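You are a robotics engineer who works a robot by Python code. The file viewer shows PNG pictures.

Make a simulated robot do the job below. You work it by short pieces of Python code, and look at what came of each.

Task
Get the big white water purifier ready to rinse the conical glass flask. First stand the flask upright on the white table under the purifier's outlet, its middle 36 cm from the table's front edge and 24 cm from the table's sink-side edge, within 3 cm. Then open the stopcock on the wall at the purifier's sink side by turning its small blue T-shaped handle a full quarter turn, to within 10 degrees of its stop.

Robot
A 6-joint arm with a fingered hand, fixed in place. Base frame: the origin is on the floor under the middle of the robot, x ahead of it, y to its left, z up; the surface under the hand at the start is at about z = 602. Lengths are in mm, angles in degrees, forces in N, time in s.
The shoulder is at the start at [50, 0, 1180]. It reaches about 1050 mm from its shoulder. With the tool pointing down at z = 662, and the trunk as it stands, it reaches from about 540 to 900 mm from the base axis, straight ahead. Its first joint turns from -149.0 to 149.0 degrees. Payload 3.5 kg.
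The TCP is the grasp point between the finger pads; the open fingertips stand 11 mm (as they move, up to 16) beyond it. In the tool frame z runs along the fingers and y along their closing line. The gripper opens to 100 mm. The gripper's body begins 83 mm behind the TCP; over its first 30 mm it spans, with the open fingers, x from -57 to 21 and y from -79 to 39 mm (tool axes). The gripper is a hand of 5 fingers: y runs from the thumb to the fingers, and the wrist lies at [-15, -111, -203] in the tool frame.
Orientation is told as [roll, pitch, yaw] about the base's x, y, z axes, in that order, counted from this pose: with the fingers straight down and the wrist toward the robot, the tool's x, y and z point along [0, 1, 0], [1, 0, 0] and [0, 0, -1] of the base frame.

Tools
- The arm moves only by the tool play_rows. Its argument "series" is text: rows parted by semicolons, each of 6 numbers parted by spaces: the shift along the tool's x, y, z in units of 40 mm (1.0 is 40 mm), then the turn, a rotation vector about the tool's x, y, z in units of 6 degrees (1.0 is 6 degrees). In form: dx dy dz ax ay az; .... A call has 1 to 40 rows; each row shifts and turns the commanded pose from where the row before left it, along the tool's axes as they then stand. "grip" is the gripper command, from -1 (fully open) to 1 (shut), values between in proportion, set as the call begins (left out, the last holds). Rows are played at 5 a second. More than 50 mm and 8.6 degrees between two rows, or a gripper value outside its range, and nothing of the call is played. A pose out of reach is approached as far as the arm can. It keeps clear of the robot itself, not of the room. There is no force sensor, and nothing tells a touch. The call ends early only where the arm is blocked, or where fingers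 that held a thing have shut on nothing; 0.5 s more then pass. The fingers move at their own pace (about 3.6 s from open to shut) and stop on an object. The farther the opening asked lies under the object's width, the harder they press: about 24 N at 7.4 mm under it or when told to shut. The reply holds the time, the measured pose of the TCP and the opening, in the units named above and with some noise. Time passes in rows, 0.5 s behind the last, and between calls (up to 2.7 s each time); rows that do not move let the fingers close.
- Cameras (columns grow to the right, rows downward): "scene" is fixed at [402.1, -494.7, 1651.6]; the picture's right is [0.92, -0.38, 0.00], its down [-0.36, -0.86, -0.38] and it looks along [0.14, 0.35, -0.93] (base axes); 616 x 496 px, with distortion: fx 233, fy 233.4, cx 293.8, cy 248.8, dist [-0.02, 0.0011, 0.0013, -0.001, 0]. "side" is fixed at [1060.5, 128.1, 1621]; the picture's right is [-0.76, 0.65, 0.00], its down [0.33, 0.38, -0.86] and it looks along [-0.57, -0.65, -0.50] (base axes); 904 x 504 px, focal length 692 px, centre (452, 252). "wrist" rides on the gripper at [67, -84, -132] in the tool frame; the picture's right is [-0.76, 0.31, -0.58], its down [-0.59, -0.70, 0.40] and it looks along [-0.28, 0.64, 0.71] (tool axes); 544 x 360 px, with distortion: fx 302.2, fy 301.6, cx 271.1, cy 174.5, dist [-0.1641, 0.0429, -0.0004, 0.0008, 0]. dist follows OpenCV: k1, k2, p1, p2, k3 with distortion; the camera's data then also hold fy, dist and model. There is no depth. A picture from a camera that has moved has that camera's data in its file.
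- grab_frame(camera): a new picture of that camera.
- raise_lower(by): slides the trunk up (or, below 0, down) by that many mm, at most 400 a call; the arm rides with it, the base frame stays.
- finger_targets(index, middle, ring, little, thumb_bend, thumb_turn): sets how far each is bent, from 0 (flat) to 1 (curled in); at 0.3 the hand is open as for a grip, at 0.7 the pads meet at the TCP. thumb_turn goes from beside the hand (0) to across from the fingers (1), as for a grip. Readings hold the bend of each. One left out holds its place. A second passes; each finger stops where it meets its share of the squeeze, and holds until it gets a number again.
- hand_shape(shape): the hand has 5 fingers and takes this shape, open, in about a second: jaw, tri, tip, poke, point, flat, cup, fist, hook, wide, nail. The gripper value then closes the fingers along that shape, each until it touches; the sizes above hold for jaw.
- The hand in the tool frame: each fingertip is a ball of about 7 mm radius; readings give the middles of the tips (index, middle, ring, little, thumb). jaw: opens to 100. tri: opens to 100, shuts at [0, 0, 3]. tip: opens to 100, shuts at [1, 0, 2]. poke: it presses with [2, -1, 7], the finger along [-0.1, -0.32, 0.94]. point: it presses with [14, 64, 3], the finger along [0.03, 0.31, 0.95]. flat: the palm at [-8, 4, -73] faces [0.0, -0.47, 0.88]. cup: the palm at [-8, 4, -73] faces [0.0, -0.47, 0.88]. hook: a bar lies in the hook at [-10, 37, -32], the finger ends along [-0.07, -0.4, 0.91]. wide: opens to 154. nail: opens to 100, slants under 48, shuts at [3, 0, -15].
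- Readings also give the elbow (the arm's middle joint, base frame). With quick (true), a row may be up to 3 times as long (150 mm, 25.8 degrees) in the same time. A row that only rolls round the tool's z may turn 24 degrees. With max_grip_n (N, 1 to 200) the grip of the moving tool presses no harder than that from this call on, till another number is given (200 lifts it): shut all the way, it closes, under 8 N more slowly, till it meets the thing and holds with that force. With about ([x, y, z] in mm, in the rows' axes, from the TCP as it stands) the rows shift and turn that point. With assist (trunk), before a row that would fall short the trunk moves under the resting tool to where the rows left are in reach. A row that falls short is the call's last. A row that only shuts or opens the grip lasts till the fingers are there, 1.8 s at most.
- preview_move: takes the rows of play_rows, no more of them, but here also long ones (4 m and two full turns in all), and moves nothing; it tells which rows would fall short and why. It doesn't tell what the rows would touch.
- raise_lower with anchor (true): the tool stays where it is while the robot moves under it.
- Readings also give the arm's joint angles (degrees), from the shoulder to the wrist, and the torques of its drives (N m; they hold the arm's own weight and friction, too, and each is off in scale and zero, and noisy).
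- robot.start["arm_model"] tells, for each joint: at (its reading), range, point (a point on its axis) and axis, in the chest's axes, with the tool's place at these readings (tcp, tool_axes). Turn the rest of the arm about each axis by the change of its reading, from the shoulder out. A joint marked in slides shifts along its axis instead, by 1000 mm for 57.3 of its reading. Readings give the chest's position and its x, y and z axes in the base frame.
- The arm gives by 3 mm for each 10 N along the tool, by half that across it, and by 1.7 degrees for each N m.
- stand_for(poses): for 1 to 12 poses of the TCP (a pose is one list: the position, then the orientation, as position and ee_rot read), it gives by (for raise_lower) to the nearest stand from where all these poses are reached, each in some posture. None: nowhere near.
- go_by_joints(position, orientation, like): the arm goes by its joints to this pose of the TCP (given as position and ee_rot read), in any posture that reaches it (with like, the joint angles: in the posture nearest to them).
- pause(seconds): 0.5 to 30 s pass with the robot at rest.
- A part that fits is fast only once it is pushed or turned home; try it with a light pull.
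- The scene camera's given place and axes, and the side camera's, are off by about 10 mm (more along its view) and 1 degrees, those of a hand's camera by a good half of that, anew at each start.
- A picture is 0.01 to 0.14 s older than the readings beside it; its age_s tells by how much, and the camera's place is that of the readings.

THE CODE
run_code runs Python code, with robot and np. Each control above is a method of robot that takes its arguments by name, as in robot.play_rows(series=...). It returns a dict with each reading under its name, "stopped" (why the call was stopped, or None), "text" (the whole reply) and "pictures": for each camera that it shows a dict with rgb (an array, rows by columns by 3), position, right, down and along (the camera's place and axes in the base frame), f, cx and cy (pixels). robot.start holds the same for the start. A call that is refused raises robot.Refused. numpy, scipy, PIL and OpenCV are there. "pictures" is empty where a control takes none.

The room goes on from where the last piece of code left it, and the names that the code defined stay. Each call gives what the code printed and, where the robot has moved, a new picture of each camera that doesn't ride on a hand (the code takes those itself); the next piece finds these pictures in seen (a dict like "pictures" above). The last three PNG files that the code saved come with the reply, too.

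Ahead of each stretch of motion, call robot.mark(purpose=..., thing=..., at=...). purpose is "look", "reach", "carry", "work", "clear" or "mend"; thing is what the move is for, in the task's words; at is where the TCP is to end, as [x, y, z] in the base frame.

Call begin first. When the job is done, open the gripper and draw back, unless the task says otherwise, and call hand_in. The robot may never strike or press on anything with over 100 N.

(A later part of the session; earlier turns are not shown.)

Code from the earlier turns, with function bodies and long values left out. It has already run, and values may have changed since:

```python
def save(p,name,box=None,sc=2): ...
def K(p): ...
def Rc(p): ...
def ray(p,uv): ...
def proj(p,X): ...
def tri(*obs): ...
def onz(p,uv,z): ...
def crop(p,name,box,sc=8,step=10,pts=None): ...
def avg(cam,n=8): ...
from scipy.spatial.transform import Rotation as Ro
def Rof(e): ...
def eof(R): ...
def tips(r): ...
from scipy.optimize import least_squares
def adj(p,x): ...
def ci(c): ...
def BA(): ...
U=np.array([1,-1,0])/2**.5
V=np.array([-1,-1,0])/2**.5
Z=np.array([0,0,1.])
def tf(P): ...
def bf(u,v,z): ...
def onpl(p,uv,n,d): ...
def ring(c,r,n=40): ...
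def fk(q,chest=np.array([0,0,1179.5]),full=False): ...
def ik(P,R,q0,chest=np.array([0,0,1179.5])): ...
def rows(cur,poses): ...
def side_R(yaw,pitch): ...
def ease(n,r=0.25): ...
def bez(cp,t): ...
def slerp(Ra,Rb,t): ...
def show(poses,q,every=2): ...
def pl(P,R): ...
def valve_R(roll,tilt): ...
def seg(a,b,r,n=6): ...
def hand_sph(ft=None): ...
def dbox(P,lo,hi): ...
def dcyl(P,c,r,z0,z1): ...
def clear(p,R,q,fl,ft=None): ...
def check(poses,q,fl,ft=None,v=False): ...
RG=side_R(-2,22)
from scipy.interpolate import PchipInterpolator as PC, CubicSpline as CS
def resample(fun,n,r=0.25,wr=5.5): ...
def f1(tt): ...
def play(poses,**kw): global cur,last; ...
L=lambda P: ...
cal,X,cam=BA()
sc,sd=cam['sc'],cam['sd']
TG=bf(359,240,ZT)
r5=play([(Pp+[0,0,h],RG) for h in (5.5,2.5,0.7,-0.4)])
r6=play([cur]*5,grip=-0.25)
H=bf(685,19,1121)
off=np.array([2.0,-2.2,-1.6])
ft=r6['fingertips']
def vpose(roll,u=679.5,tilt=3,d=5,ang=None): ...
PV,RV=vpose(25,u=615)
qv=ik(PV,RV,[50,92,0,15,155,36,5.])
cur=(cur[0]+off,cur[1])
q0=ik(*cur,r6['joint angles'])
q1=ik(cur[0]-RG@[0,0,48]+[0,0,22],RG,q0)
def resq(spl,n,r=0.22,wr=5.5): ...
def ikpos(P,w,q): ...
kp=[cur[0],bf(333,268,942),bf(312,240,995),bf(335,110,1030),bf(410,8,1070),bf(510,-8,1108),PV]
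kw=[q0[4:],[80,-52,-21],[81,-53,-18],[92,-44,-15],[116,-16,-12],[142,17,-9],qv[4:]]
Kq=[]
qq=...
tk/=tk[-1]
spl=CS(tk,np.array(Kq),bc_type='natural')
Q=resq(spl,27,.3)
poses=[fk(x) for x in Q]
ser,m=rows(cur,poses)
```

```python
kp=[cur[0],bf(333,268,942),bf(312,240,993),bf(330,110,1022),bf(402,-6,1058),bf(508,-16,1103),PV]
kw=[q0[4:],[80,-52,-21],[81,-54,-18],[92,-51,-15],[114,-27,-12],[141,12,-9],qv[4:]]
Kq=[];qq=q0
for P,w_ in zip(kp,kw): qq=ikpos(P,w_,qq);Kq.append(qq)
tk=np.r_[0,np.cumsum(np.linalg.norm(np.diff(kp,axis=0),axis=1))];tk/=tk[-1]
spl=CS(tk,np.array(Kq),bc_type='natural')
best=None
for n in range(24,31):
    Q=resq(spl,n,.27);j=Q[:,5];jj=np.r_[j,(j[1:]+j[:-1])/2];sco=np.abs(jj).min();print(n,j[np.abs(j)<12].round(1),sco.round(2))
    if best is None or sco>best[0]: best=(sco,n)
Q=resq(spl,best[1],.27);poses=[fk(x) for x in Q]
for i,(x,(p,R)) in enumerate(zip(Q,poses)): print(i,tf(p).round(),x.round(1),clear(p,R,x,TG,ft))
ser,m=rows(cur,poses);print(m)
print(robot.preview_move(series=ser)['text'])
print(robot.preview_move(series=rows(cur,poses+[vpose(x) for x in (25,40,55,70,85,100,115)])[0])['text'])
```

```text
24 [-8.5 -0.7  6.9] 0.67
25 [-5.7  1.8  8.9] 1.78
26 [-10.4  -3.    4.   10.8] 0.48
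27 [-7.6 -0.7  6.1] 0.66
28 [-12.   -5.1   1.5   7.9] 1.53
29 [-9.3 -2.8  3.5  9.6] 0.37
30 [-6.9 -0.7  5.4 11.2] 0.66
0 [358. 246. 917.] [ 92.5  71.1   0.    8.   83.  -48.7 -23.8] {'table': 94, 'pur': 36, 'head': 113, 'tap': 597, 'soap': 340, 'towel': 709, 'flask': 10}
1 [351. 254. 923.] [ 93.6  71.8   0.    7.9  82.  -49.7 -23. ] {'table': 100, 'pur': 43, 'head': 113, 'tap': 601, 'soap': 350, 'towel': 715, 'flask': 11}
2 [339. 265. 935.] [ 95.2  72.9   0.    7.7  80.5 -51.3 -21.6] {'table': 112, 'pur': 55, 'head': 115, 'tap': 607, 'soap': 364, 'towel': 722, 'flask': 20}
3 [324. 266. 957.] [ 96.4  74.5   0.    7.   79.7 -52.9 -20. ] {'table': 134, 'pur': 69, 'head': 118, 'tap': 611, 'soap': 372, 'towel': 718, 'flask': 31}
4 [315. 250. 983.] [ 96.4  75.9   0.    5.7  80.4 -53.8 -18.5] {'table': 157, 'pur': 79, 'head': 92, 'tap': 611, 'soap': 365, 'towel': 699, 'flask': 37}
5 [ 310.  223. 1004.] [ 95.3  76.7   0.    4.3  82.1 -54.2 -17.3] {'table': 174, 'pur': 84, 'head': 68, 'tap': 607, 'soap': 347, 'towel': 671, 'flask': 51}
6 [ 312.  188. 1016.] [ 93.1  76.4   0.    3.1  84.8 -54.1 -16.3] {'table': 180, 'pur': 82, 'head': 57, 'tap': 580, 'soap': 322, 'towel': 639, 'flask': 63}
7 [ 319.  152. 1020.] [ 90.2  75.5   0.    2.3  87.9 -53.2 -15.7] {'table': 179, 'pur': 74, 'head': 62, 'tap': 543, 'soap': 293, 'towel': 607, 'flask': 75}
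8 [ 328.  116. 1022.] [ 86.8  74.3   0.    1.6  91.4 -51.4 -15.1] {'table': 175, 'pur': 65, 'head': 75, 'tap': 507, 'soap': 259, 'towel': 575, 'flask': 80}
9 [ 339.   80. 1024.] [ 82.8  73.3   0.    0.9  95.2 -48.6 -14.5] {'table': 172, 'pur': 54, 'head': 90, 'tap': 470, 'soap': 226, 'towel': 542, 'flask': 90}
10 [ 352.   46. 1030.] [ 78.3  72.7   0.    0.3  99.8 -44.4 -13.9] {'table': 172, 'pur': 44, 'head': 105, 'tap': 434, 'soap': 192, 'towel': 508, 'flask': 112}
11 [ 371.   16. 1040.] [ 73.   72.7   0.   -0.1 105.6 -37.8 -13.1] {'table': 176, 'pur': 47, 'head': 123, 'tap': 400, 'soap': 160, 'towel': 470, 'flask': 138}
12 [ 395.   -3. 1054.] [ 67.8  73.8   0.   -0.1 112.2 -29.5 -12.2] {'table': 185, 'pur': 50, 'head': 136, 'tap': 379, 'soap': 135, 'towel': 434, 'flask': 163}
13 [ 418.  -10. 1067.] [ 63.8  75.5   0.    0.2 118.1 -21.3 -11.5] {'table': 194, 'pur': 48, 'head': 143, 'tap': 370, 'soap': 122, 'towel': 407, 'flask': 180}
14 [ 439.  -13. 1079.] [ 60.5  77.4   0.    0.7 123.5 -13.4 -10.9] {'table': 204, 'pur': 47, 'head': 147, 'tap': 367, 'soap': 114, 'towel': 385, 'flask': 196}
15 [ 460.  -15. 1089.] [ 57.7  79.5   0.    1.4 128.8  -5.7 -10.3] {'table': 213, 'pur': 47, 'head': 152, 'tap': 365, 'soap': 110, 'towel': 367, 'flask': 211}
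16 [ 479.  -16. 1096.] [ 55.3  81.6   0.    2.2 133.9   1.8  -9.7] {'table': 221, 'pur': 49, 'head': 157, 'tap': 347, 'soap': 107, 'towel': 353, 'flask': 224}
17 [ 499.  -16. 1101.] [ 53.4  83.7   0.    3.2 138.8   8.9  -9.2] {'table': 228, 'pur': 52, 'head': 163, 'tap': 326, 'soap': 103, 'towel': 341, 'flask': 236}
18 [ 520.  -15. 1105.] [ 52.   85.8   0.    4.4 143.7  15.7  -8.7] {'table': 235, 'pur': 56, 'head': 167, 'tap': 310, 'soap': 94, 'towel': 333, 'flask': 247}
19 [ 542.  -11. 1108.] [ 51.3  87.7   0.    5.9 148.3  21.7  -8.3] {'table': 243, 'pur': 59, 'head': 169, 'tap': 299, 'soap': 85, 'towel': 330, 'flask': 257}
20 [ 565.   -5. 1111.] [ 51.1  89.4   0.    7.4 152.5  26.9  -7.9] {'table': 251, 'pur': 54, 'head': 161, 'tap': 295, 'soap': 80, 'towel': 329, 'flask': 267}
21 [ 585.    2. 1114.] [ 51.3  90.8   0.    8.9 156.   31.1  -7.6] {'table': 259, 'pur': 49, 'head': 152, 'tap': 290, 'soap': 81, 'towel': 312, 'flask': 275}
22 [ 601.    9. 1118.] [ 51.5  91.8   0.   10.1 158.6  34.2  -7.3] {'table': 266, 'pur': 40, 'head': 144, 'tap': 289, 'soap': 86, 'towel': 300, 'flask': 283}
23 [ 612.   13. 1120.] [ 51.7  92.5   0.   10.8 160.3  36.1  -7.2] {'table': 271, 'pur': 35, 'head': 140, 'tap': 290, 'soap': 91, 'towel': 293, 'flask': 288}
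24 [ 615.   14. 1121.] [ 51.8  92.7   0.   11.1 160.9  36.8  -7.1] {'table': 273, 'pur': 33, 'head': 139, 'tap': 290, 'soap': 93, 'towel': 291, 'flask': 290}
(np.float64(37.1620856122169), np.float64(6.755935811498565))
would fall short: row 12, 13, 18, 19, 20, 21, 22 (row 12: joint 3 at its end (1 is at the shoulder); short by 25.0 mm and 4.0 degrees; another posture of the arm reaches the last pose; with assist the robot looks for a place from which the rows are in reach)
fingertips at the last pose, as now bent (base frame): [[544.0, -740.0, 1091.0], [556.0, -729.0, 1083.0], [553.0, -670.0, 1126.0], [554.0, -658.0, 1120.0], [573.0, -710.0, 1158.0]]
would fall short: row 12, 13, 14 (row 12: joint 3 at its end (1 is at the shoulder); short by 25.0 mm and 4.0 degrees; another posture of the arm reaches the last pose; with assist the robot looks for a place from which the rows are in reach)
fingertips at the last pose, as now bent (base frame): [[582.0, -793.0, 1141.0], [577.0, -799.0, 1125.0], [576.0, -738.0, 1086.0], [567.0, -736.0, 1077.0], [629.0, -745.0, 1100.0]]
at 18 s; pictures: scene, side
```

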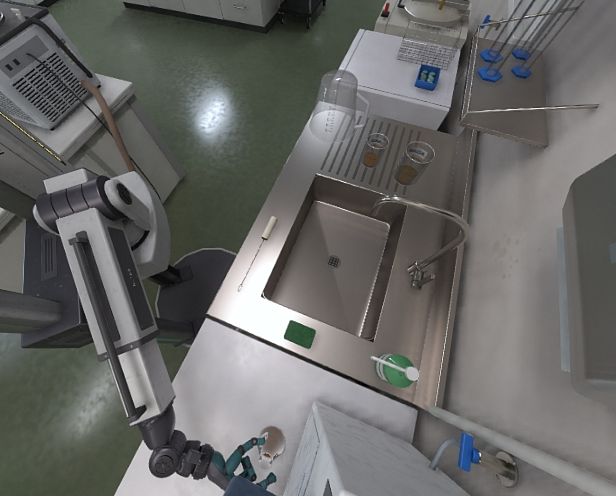

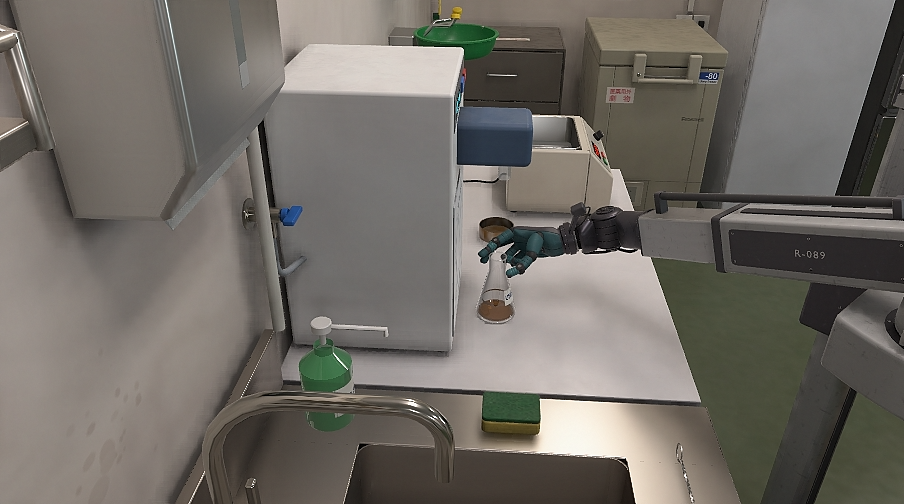

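```python
kp=[cur[0],bf(333,268,942),bf(312,240,993),bf(334,108,1018),bf(422,-14,1054),bf(520,-18,1101),PV]
kw=[q0[4:],[80,-52,-21],[81,-54,-18],[92,-52,-15],[114,-28,-12],[141,11,-9],qv[4:]]
Kq=[];qq=q0
for P,w_ in zip(kp,kw): qq=ikpos(P,w_,qq);Kq.append(qq)
tk=np.r_[0,np.cumsum(np.linalg.norm(np.diff(kp,axis=0),axis=1))];tk/=tk[-1]
spl=CS(tk,np.array(Kq),bc_type='natural')
best=None
for n in range(24,31):
    Q=resq(spl,n,.27);j=Q[:,5];jj=np.r_[j,(j[1:]+j[:-1])/2];sco=np.abs(jj).min();print(n,j[np.abs(j)<12].round(1),sco.round(2),robot.preview_move(series=rows(cur,[fk(x) for x in Q])[0])['text'].split('\n')[0])
    if best is None or sco>best[0]: best=(sco,n)
Q=resq(spl,best[1],.27);poses=[fk(x) for x in Q]
for i,(x,(p,R)) in enumerate(zip(Q,poses)): print(i,tf(p).round(),x.round(1),clear(p,R,x,TG,ft))
ser,m=rows(cur,poses);print(m)
print(robot.preview_move(series=rows(cur,poses+[vpose(x) for x in (25,40,55,70,85,100,115)])[0])['text'])
```

```text
24 [-10.1  -2.2   5.4] 1.62 every row is in reach
25 [-7.2  0.3  7.5] 0.28 every row is in reach
26 [-12.   -4.6   2.5   9.4] 1.03 every row is in reach
27 [-9.2 -2.2  4.6 11.2] 1.21 every row is in reach
28 [-6.7  0.   6.5] 0.02 every row is in reach
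29 [-11.   -4.3   2.1   8.3] 1.14 every row is in reach
30 [-8.5 -2.2  3.9  9.9] 0.88 every row is in reach
0 [358. 246. 917.] [ 92.6  71.2   0.    8.   83.  -48.7 -23.7] {'table': 94, 'pur': 36, 'head': 113, 'tap': 597, 'soap': 340, 'towel': 709, 'flask': 10}
1 [350. 255. 924.] [ 93.7  71.9   0.    7.9  81.8 -49.9 -22.8] {'table': 101, 'pur': 44, 'head': 113, 'tap': 602, 'soap': 351, 'towel': 716, 'flask': 12}
2 [336. 267. 938.] [ 95.4  73.2   0.    7.6  80.2 -51.6 -21.3] {'table': 115, 'pur': 58, 'head': 115, 'tap': 608, 'soap': 367, 'towel': 723, 'flask': 22}
3 [322. 264. 963.] [ 96.5  74.9   0.    6.7  79.7 -53.2 -19.6] {'table': 139, 'pur': 72, 'head': 113, 'tap': 611, 'soap': 371, 'towel': 715, 'flask': 31}
4 [313. 243. 990.] [ 96.1  76.3   0.    5.3  80.8 -53.9 -18.2] {'table': 163, 'pur': 81, 'head': 84, 'tap': 610, 'soap': 360, 'towel': 691, 'flask': 40}
5 [ 310.  210. 1010.] [ 94.6  76.7   0.    3.9  83.1 -54.3 -16.9] {'table': 178, 'pur': 83, 'head': 62, 'tap': 602, 'soap': 338, 'towel': 659, 'flask': 56}
6 [ 316.  172. 1017.] [ 91.8  76.    0.    2.9  86.2 -54.  -16. ] {'table': 179, 'pur': 77, 'head': 58, 'tap': 564, 'soap': 308, 'towel': 624, 'flask': 66}
7 [ 326.  133. 1018.] [ 88.5  74.7   0.    2.2  89.7 -53.1 -15.4] {'table': 174, 'pur': 66, 'head': 68, 'tap': 525, 'soap': 274, 'towel': 590, 'flask': 74}
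8 [ 338.   95. 1018.] [ 84.6  73.5   0.    1.7  93.2 -51.3 -14.8] {'table': 168, 'pur': 54, 'head': 82, 'tap': 486, 'soap': 236, 'towel': 557, 'flask': 78}
9 [ 352.   58. 1020.] [ 80.3  72.5   0.    1.3  97.1 -48.4 -14.2] {'table': 165, 'pur': 41, 'head': 102, 'tap': 447, 'soap': 198, 'towel': 523, 'flask': 95}
10 [ 371.   23. 1026.] [ 75.3  72.2   0.    1.  101.9 -43.6 -13.5] {'table': 165, 'pur': 42, 'head': 123, 'tap': 410, 'soap': 161, 'towel': 485, 'flask': 121}
11 [ 398.   -3. 1040.] [ 69.7  72.8   0.    0.9 108.3 -35.8 -12.7] {'table': 173, 'pur': 47, 'head': 138, 'tap': 380, 'soap': 127, 'towel': 444, 'flask': 150}
12 [ 425.  -15. 1056.] [ 65.   74.5   0.    1.2 114.8 -26.8 -11.9] {'table': 184, 'pur': 46, 'head': 146, 'tap': 366, 'soap': 108, 'towel': 409, 'flask': 174}
13 [ 449.  -19. 1071.] [ 61.4  76.4   0.    1.6 120.8 -18.3 -11.2] {'table': 196, 'pur': 45, 'head': 151, 'tap': 362, 'soap': 101, 'towel': 384, 'flask': 192}
14 [ 469.  -20. 1083.] [ 58.4  78.5   0.    2.1 126.4 -10.1 -10.6] {'table': 206, 'pur': 45, 'head': 154, 'tap': 361, 'soap': 100, 'towel': 364, 'flask': 208}
15 [ 488.  -20. 1092.] [ 55.9  80.6   0.    2.8 131.8  -2.2 -10. ] {'table': 215, 'pur': 46, 'head': 159, 'tap': 350, 'soap': 100, 'towel': 350, 'flask': 223}
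16 [ 506.  -19. 1098.] [ 53.9  82.8   0.    3.6 137.1   5.4  -9.4] {'table': 223, 'pur': 50, 'head': 164, 'tap': 329, 'soap': 96, 'towel': 339, 'flask': 235}
17 [ 525.  -17. 1102.] [ 52.3  84.9   0.    4.6 142.2  12.7  -8.9] {'table': 231, 'pur': 56, 'head': 167, 'tap': 312, 'soap': 88, 'towel': 332, 'flask': 246}
18 [ 545.  -13. 1105.] [ 51.5  87.    0.    6.  147.2  19.5  -8.4] {'table': 239, 'pur': 58, 'head': 169, 'tap': 301, 'soap': 80, 'towel': 329, 'flask': 256}
19 [ 566.   -6. 1109.] [ 51.2  88.9   0.    7.4 151.7  25.3  -8. ] {'table': 247, 'pur': 55, 'head': 161, 'tap': 296, 'soap': 76, 'towel': 330, 'flask': 266}
20 [ 586.    2. 1113.] [ 51.3  90.5   0.    8.9 155.5  30.2  -7.6] {'table': 257, 'pur': 49, 'head': 152, 'tap': 291, 'soap': 79, 'towel': 313, 'flask': 274}
21 [ 602.    9. 1117.] [ 51.5  91.7   0.   10.1 158.4  33.8  -7.3] {'table': 265, 'pur': 40, 'head': 144, 'tap': 290, 'soap': 85, 'towel': 300, 'flask': 282}
22 [ 612.   13. 1120.] [ 51.7  92.5   0.   10.8 160.3  36.   -7.2] {'table': 271, 'pur': 35, 'head': 140, 'tap': 290, 'soap': 91, 'towel': 293, 'flask': 288}
23 [ 615.   14. 1121.] [ 51.8  92.7   0.   11.1 160.9  36.8  -7.1] {'table': 273, 'pur': 33, 'head': 139, 'tap': 290, 'soap': 93, 'towel': 291, 'flask': 290}
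(np.float64(39.90861063786393), np.float64(7.256109577961116))
every row is in reach
fingertips at the last pose, as now bent (base frame): [[583.0, -793.0, 1141.0], [578.0, -799.0, 1125.0], [577.0, -738.0, 1086.0], [568.0, -736.0, 1077.0], [629.0, -745.0, 1100.0]]
at 18 s; pictures: scene, side
```

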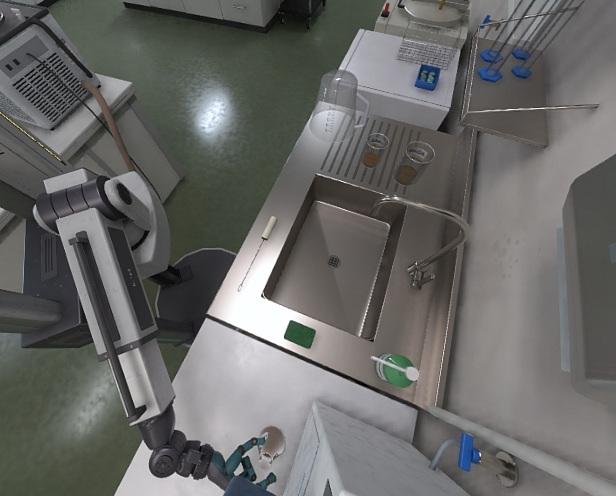

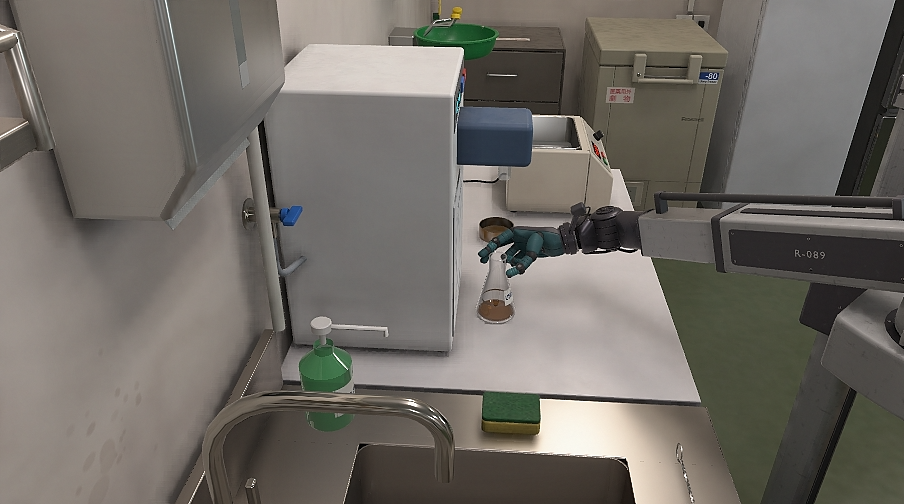

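```python
t1=tk[2]*0.92
QA=resq(lambda t:spl(t*t1),6,.4);PA=[fk(x) for x in QA]
best=None
for n in range(20,26):
    Q=resq(lambda t:spl(t1+t*(1-t1)),n,.22);j=Q[:,5];jj=np.r_[j,(j[1:]+j[:-1])/2];sco=np.abs(jj).min()
    m=rows(PA[-1],[fk(x) for x in Q])[1]
    if m[0]<48 and m[1]<8.2 and (best is None or sco>best[0]): best=(sco,n)
print(best)
QB=resq(lambda t:spl(t1+t*(1-t1)),best[1],.22);PB=[fk(x) for x in QB]
robot.mark(purpose='clear',thing='conical glass flask',at=L(PA[-1][0]))
r7=play(PA)
pv=robot.preview_move(series=rows(cur,PB)[0])['text'];print(pv)
if pv.startswith('every') and not r7['stopped']:
    robot.mark(purpose='reach',thing='blue T-shaped handle of the stopcock',at=L(vpose(25)[0]))
    r8=play(PB,grip=0.05)
    SC8=avg('scene',6);SD8=avg('side',6);W8=avg('wrist',6)
    def hbox(ang,H=H,hu=8.3,hv=27.7,hz=4):
        Rr=Ro.from_rotvec(-U*np.radians(ang)).as_matrix()
        return np.array([H+Rr@(a*hu*U+b*hv*V+c*hz*Z) for a in(-1,1) for b in(-1,1) for c in(-1,1)])
    crop(W8,'a.png',(0,0,544,360),3,20,np.vstack([proj(adj(W8,cal[2]),hbox(0)),proj(adj(W8,cal[2]),tips(r8))]))
    crop(SD8,'b.png',(260,150,420,280),8,10,np.vstack([proj(sd,hbox(0)),proj(sd,tips(r8))]))
    crop(SC8,'c.png',(380,380,510,490),10,10,np.vstack([proj(sc,hbox(0)),proj(sc,tips(r8))]))
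```

```text
(np.float64(1.3777074278293573), 25)
time_s: 19.8
position: [182.2, -671.8, 985.3]
ee_rot: [70.2, 0.1, -91.9]
gripper_width: 62.1
shape: tri
bend: [0.45, 0.45, 0.94, 0.96, 0.45, 1.0]
fingertips: [[8.8, 38.5, 4.1], [-8.7, 38.1, 3.0], [-23.3, -17.5, -40.9], [-34.3, -16.9, -49.2], [-0.2, -39.8, 3.2]]
joint angles: [96.0, 76.1, 0.0, 5.4, 80.6, -53.4, -18.2]
joint torques: [-2.14, 13.94, 2.61, -6.93, 1.05, -0.11, -0.08]
elbow: [3.1, -455.8, 1065.5]
joints allow a turn about the tool's z of: [140.0, -120.0]
trunk travel left (down, up): [-675.0, 35.0]
chest position: [-0.9, -1.3, 1178.9]
chest axes: [[1.0, 0.0, 0.0019], [0.0, 1.0, 0.0007], [-0.0019, -0.0007, 1.0]]
stopped None err [ 0.   0.9 -1.5] [ 0.21 -0.09 -0.2 ]
every row is in reach
fingertips at the last pose, as now bent (base frame): [[544.0, -740.0, 1091.0], [556.0, -729.0, 1083.0], [553.0, -670.0, 1126.0], [554.0, -658.0, 1121.0], [573.0, -710.0, 1158.0]]
time_s: 25.2
position: [558.9, -720.2, 1122.2]
ee_rot: [93.4, 64.9, -134.7]
gripper_width: 48.5
shape: tri
bend: [0.51, 0.51, 0.94, 0.96, 0.51, 1.0]
fingertips: [[9.4, 31.3, 3.3], [-9.3, 31.5, 3.2], [-23.1, -17.2, -41.3], [-33.6, -15.4, -48.8], [-0.2, -31.3, 2.5]]
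joint angles: [51.6, 92.7, 0.0, 11.1, 160.5, 36.7, -6.8]
joint torques: [-2.19, 17.43, 2.74, 2.96, -0.12, -0.81, -0.1]
elbow: [405.3, -447.7, 1210.0]
joints allow a turn about the tool's z of: [0.0, -330.0]
trunk travel left (down, up): [-675.0, 35.0]
chest position: [-2.5, -1.1, 1178.1]
chest axes: [[1.0, 0.0, 0.0009], [0.0, 1.0, 0.0006], [-0.0009, -0.0006, 1.0]]
stopped None err [-1.1  1.   1.2] [-0.19 -0.05 -0.06]
at 25 s; pictures: scene, side, a.png, b.png, c.png
```

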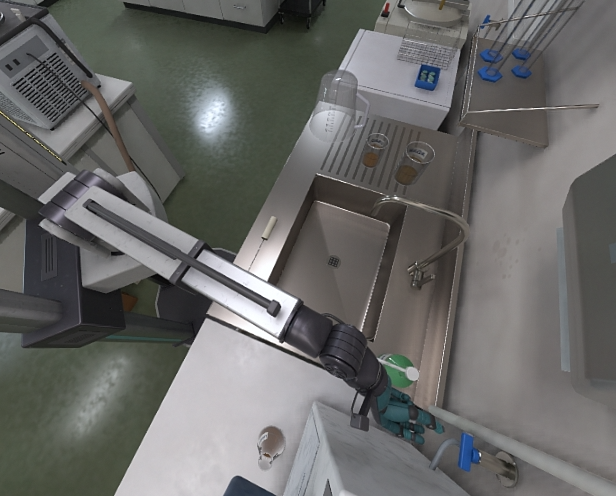

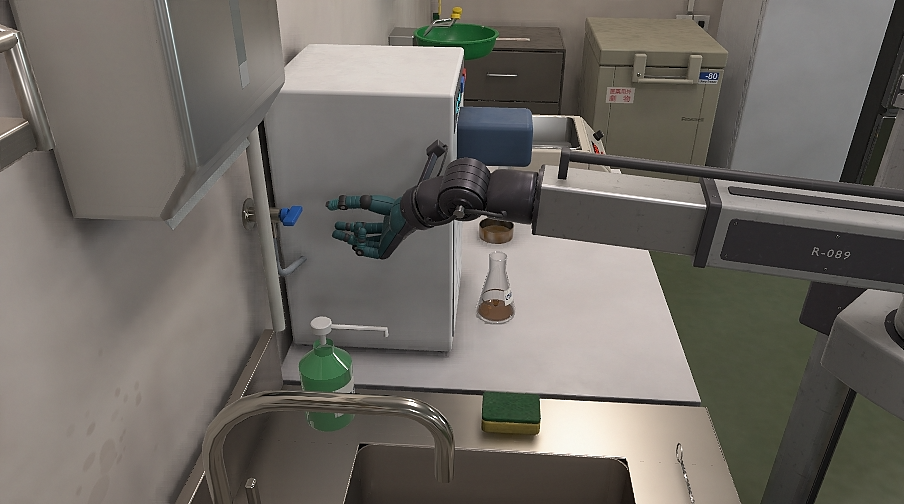

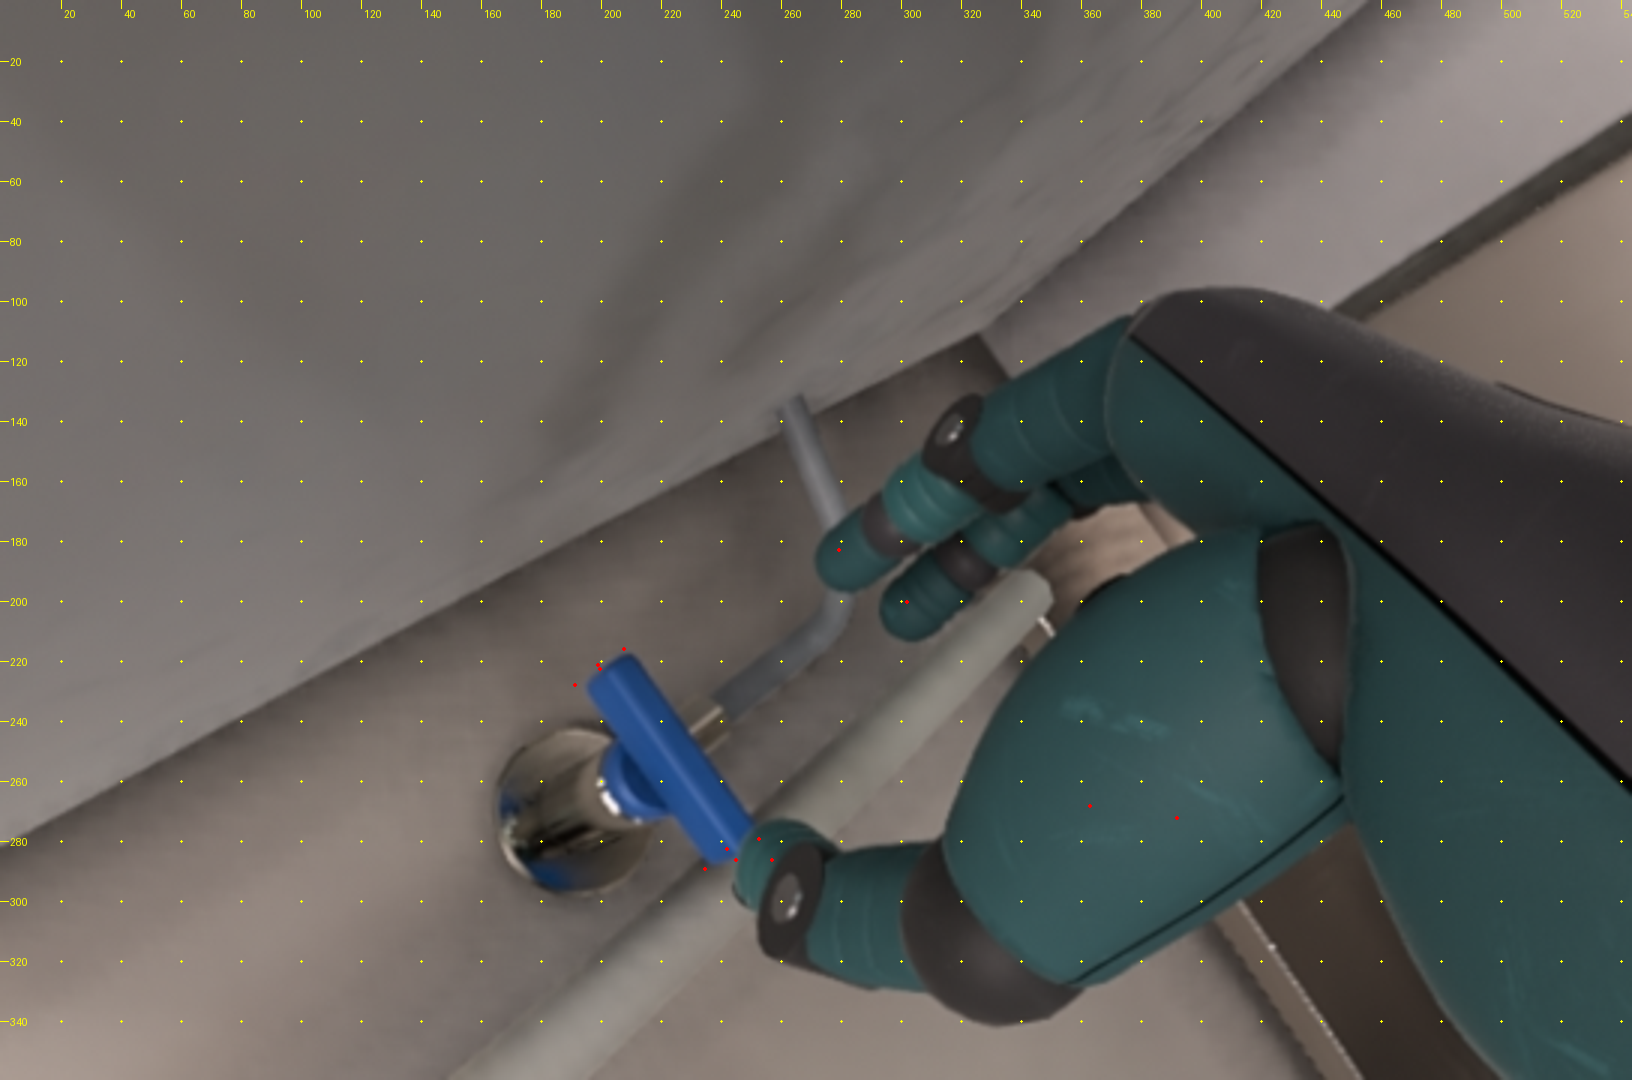

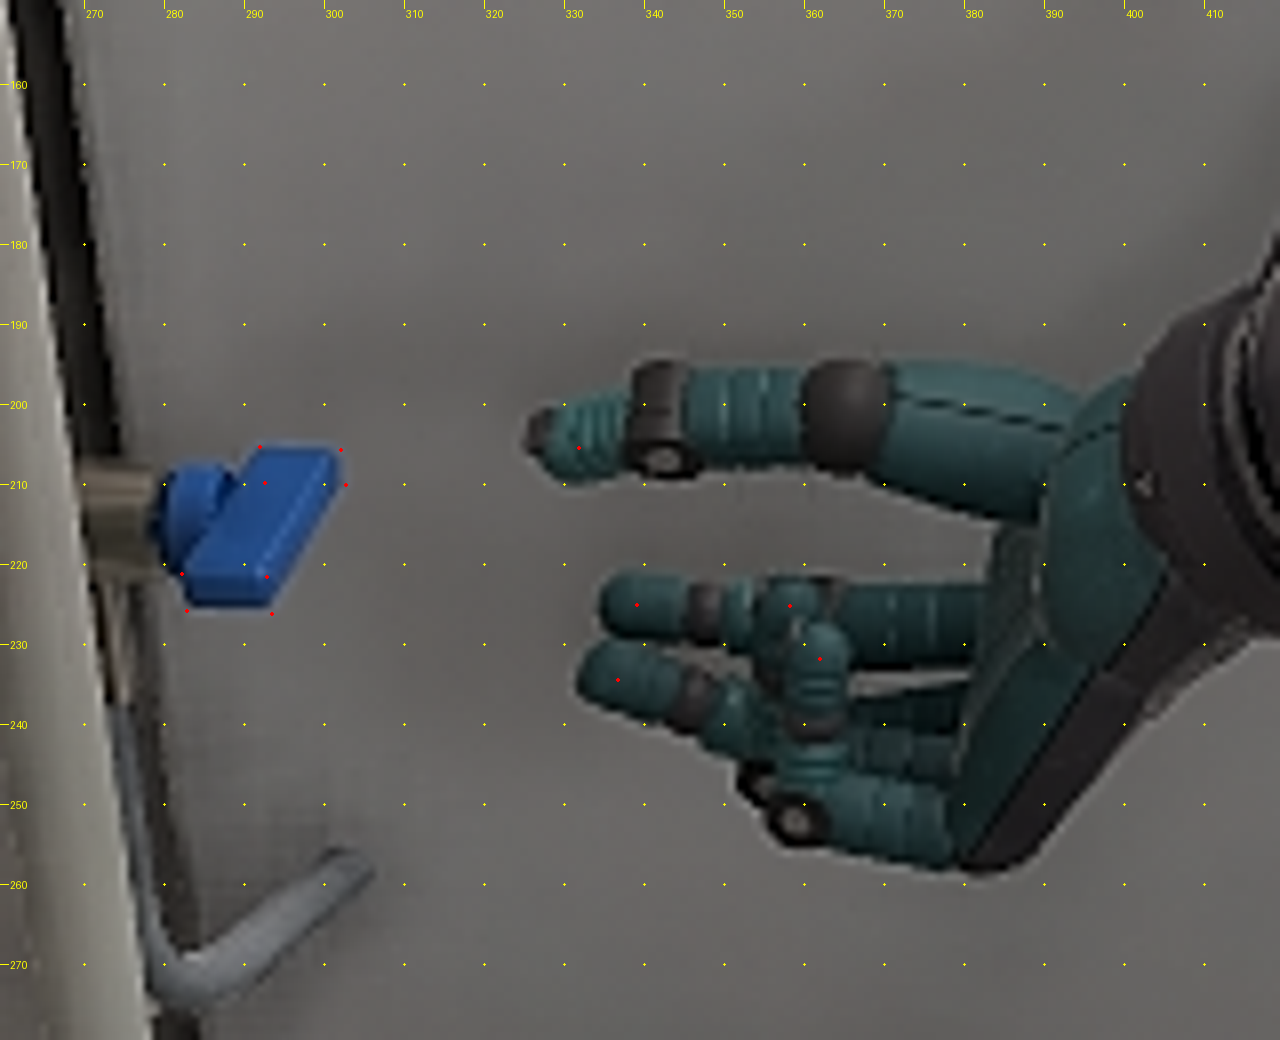

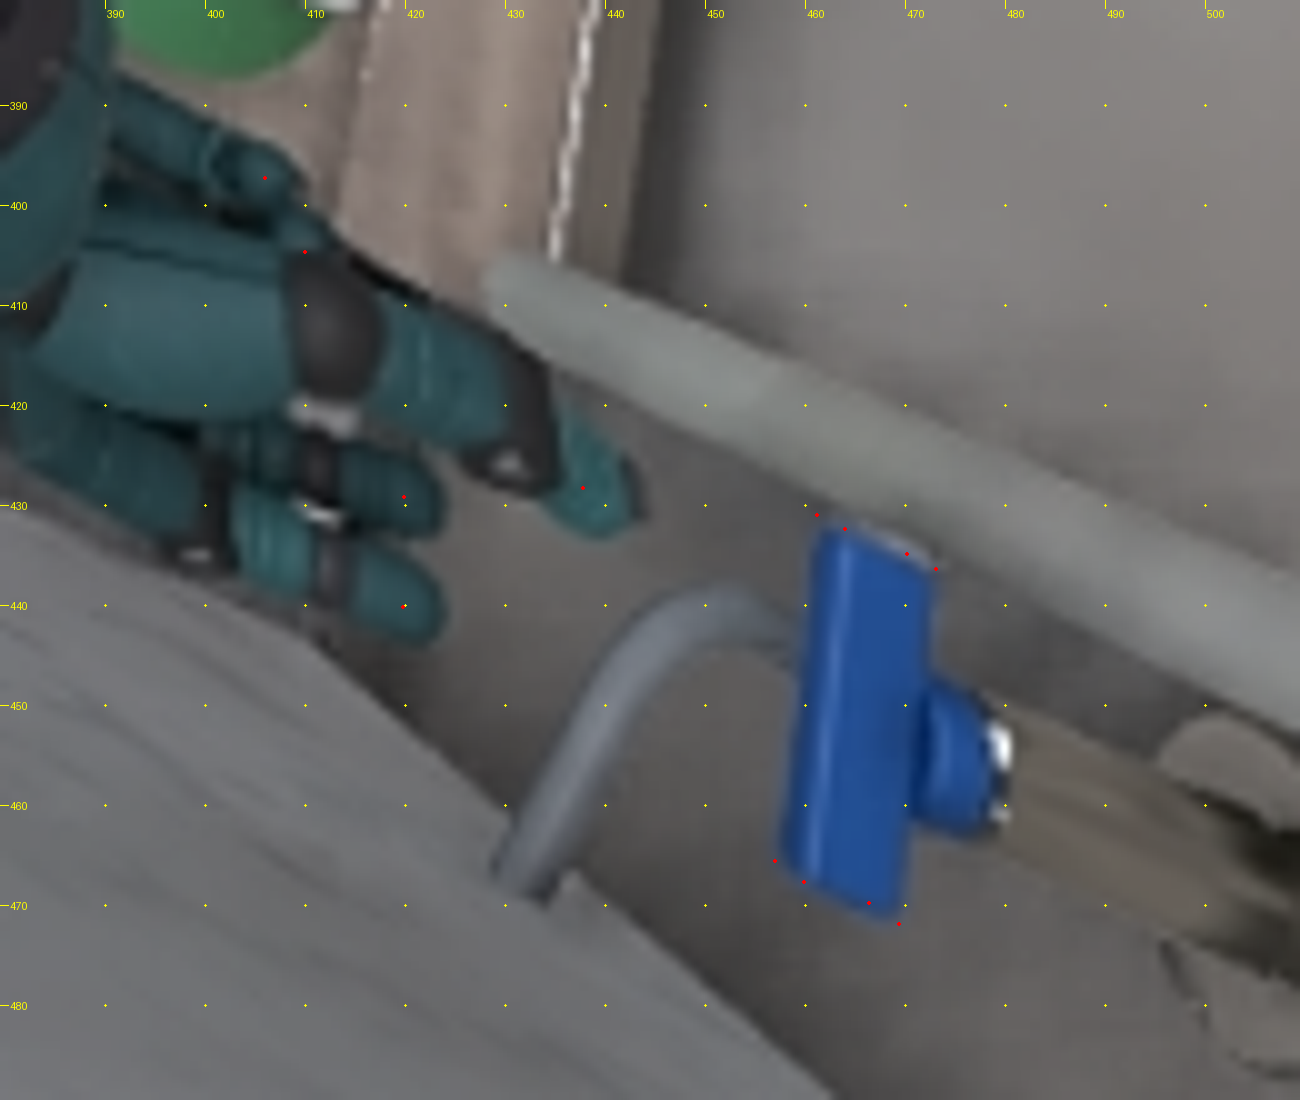

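```python
UU=681.3
Pv,Rv=vpose(25,u=UU)
poses=[(cur[0]+(Pv-cur[0])*e,Rv) for e in ease(7,.45)]
r9=play(poses,grip=0.3)
print(tf(tips(r9))-tf(H))
def look(r,ang,n=6):
    global SCx,SDx,Wx
    SCx=avg('scene',n);SDx=avg('side',n);Wx=avg('wrist',n)
    crop(Wx,'a.png',(170,140,370,330),5,20,np.vstack([proj(adj(Wx,cal[2]),hbox(ang))]))
    crop(SDx,'b.png',(255,175,355,260),11,10,np.vstack([proj(sd,hbox(ang))]))
    crop(SCx,'c.png',(415,410,515,490),11,10,np.vstack([proj(sc,hbox(ang))]))
d=tf(tips(r9))-tf(H)
if abs(d[[0,1,4],0].mean()+1)<2.5 and not r9['stopped']:
    r10=play([cur]*6,grip=1,max_grip_n=18)
    print(tf(tips(r10))-tf(H))
look(last,0)
```

```text
time_s: 26.8
position: [608.8, -766.1, 1120.4]
ee_rot: [93.4, 64.9, -134.7]
gripper_width: 34.4
shape: tri
bend: [0.56, 0.56, 0.94, 0.96, 0.56, 1.0]
fingertips: [[9.0, 23.7, 4.8], [-8.5, 24.5, 3.9], [-23.1, -17.2, -41.3], [-33.6, -15.4, -48.8], [0.1, -25.2, 3.3]]
joint angles: [50.9, 92.4, 0.0, 14.8, 159.4, 36.7, -5.5]
joint torques: [-2.22, 18.42, 2.59, 2.33, -0.17, -0.94, -0.09]
elbow: [454.8, -493.3, 1206.9]
joints allow a turn about the tool's z of: [0.0, -320.0]
trunk travel left (down, up): [-675.0, 35.0]
chest position: [-2.3, -1.2, 1178.1]
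chest axes: [[1.0, 0.0, 0.0008], [0.0, 1.0, 0.0007], [-0.0008, -0.0007, 1.0]]
stopped None err [ 1.9  2.  -0.6] [-0.19 -0.05 -0.06]
[[  0.6  10.6 -18.1]
 [  0.7  -4.9 -26.3]
 [-43.8 -38.    4.2]
 [-50.7 -47.1  -2.1]
 [ -0.5 -18.2  22.3]]
time_s: 29.9
position: [609.1, -766.4, 1119.9]
ee_rot: [92.9, 65.2, -135.1]
gripper_width: 8.4
shape: tri
bend: [0.63, 0.71, 1.0, 1.0, 0.67, 1.0]
fingertips: [[8.8, 14.8, 3.8], [-12.4, 6.3, 3.0], [-22.4, -20.3, -54.7], [-32.0, -16.6, -62.6], [1.3, -9.1, 2.9]]
joint angles: [50.9, 92.5, 0.0, 14.8, 159.8, 36.9, -5.7]
joint torques: [-0.83, 22.77, 2.67, 3.4, -0.76, -1.89, 0.05]
elbow: [451.0, -497.4, 1208.8]
joints allow a turn about the tool's z of: [0.0, -320.0]
trunk travel left (down, up): [-675.0, 35.0]
chest position: [-0.1, -1.4, 1179.7]
chest axes: [[1.0, -0.0001, 0.0004], [0.0001, 1.0, 0.001], [-0.0004, -0.001, 1.0]]
stopped None err [ 2.2  1.7 -1.1] [ 0.17 -0.11 -0.01]
[[  0.    6.6 -10.8]
 [  0.3 -16.3 -11.9]
 [-56.8 -39.2   6.8]
 [-64.2 -46.8  -0.8]
 [ -0.5 -10.3   7.8]]
at 30 s; pictures: scene, side, a.png, b.png, c.png
```

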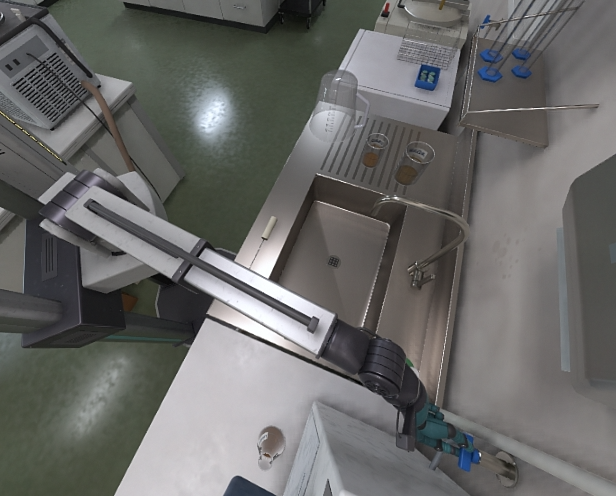

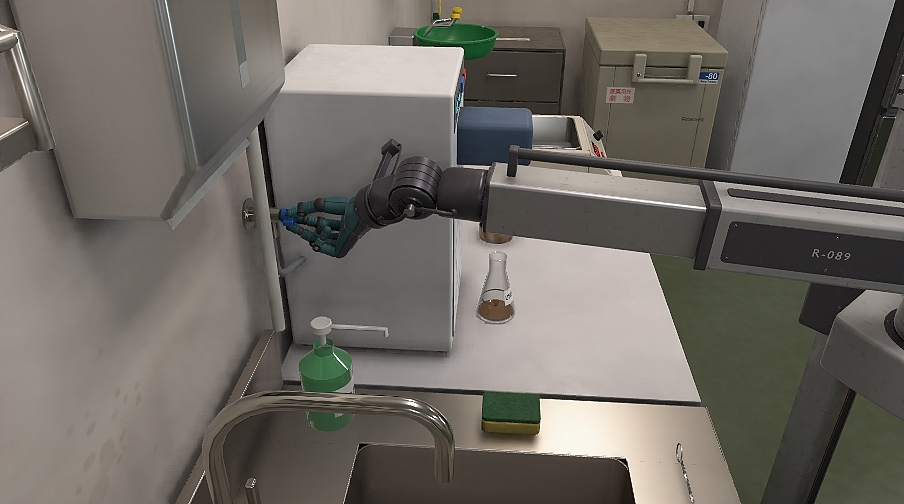

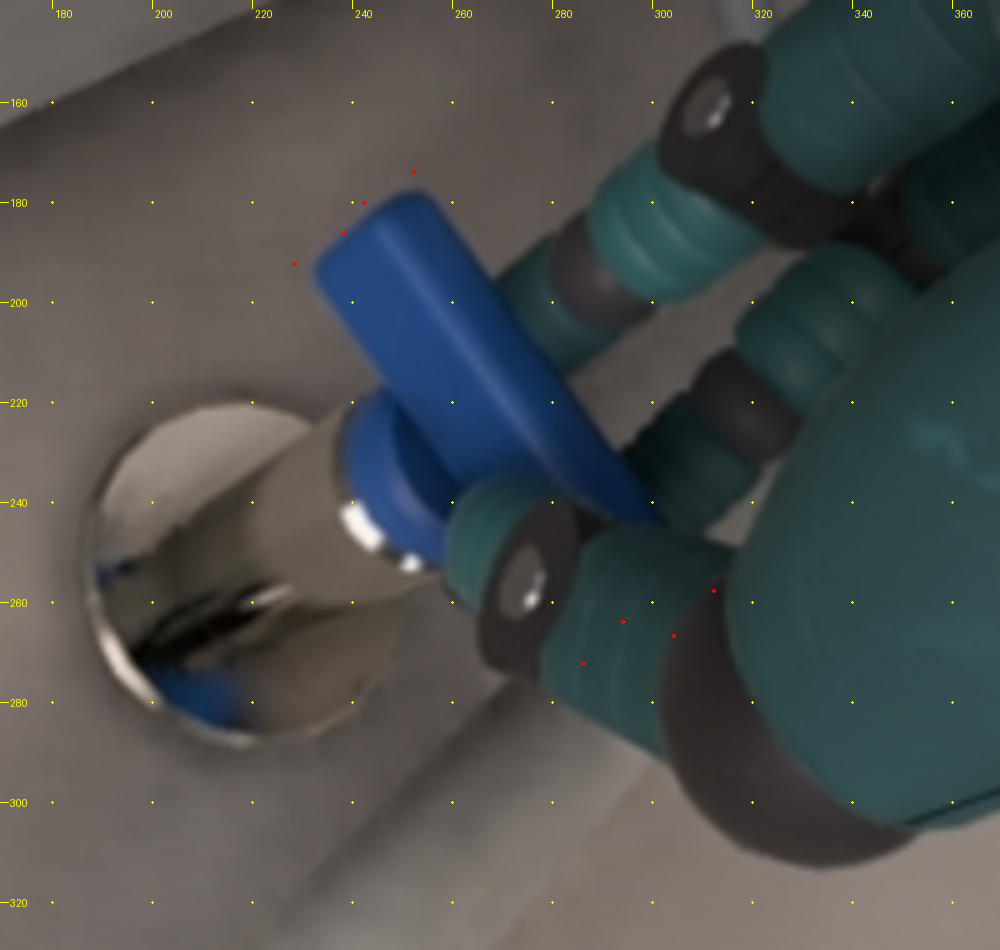

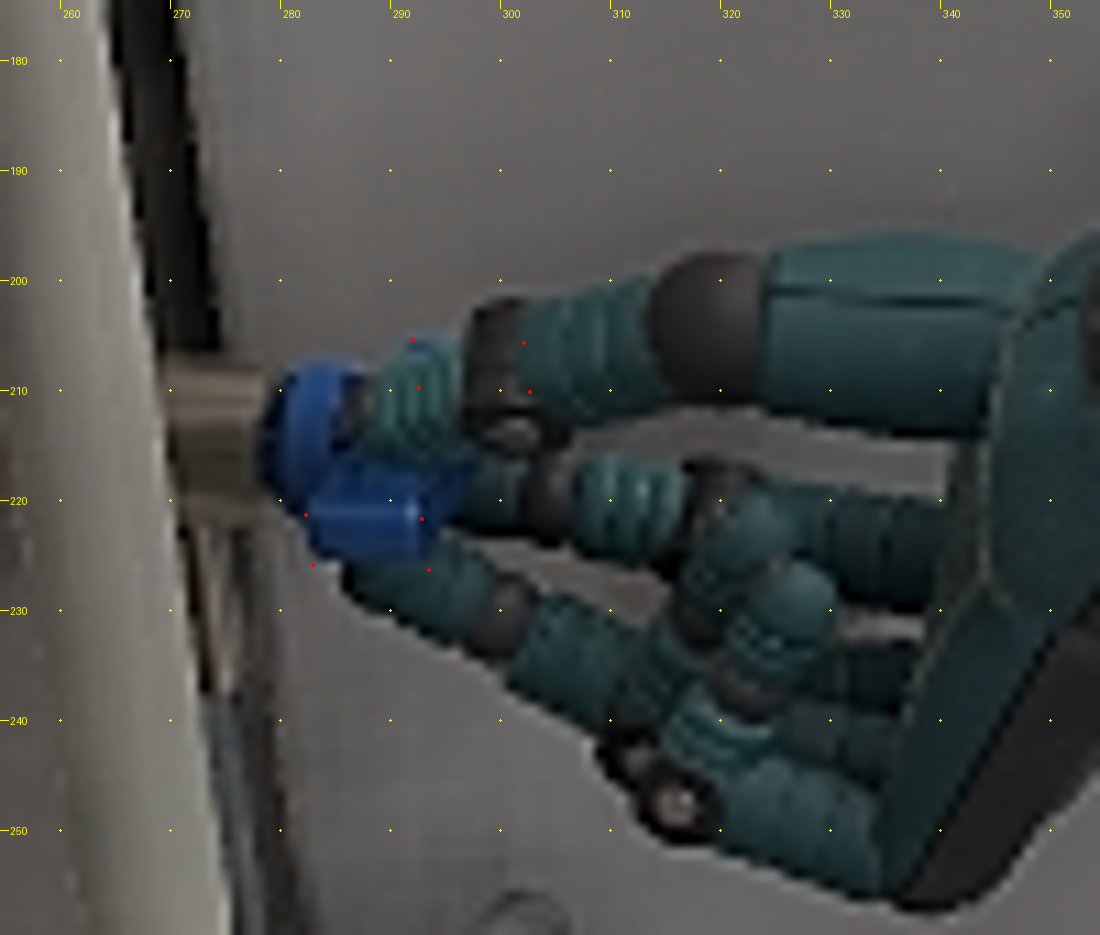

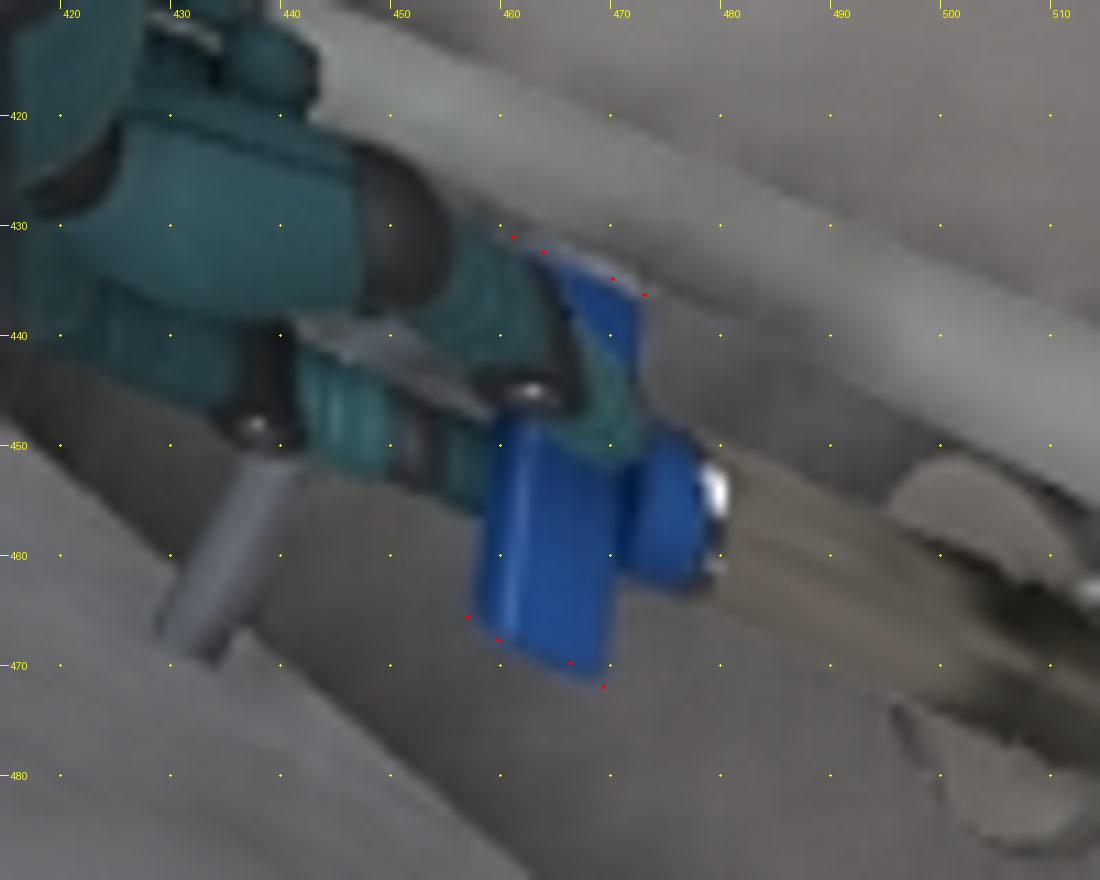

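```python
H=bf(685,18.7,1120)
Hc=H-np.array([1.7,1.7,-0.7])
P25,R25=cur
def turn(a):
    Rr=Ro.from_rotvec(-U*np.radians(a)).as_matrix();return Hc+Rr@(P25-Hc),Rr@R25
robot.mark(purpose='work',thing='blue T-shaped handle of the stopcock',at=L(turn(90)[0]))
r11=play([turn(a) for a in (2,5.5,10,14.5,18,20)])
def rel(r,a): 
    d=(tips(r)-H)@Ro.from_rotvec(-U*np.radians(a)).as_matrix();return np.c_[d@U,d@V,d@Z][[0,1,4]].round(1)
print(rel(r11,20));look(r11,20)
```

```text
time_s: 31.5
position: [607.4, -766.8, 1118.2]
ee_rot: [93.0, 45.2, -135.1]
gripper_width: 6.4
shape: tri
bend: [0.63, 0.7, 1.0, 1.0, 0.67, 1.0]
fingertips: [[9.4, 12.9, 4.7], [-11.3, 6.6, 3.3], [-22.4, -20.3, -54.7], [-32.0, -16.6, -62.6], [0.8, -10.0, 1.8]]
joint angles: [48.9, 90.0, 0.0, 14.7, 134.6, 34.2, 0.8]
joint torques: [-1.29, 23.25, 2.64, 2.43, -1.03, -1.47, 0.04]
elbow: [469.6, -475.9, 1178.3]
joints allow a turn about the tool's z of: [20.0, -310.0]
trunk travel left (down, up): [-675.0, 35.0]
chest position: [0.2, -1.3, 1179.6]
chest axes: [[1.0, -0.0001, 0.0002], [0.0001, 1.0, 0.001], [-0.0002, -0.001, 1.0]]
stopped None err [ 0.8  1.6 -0.4] [ 0.14 -0.14 -0.1 ]
[[ -0.1   7.9  -7.3]
 [ -0.4 -13.6 -10.3]
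 [ -2.5  -9.7   9.8]]
at 31 s; pictures: scene, side, a.png, b.png, c.png
```

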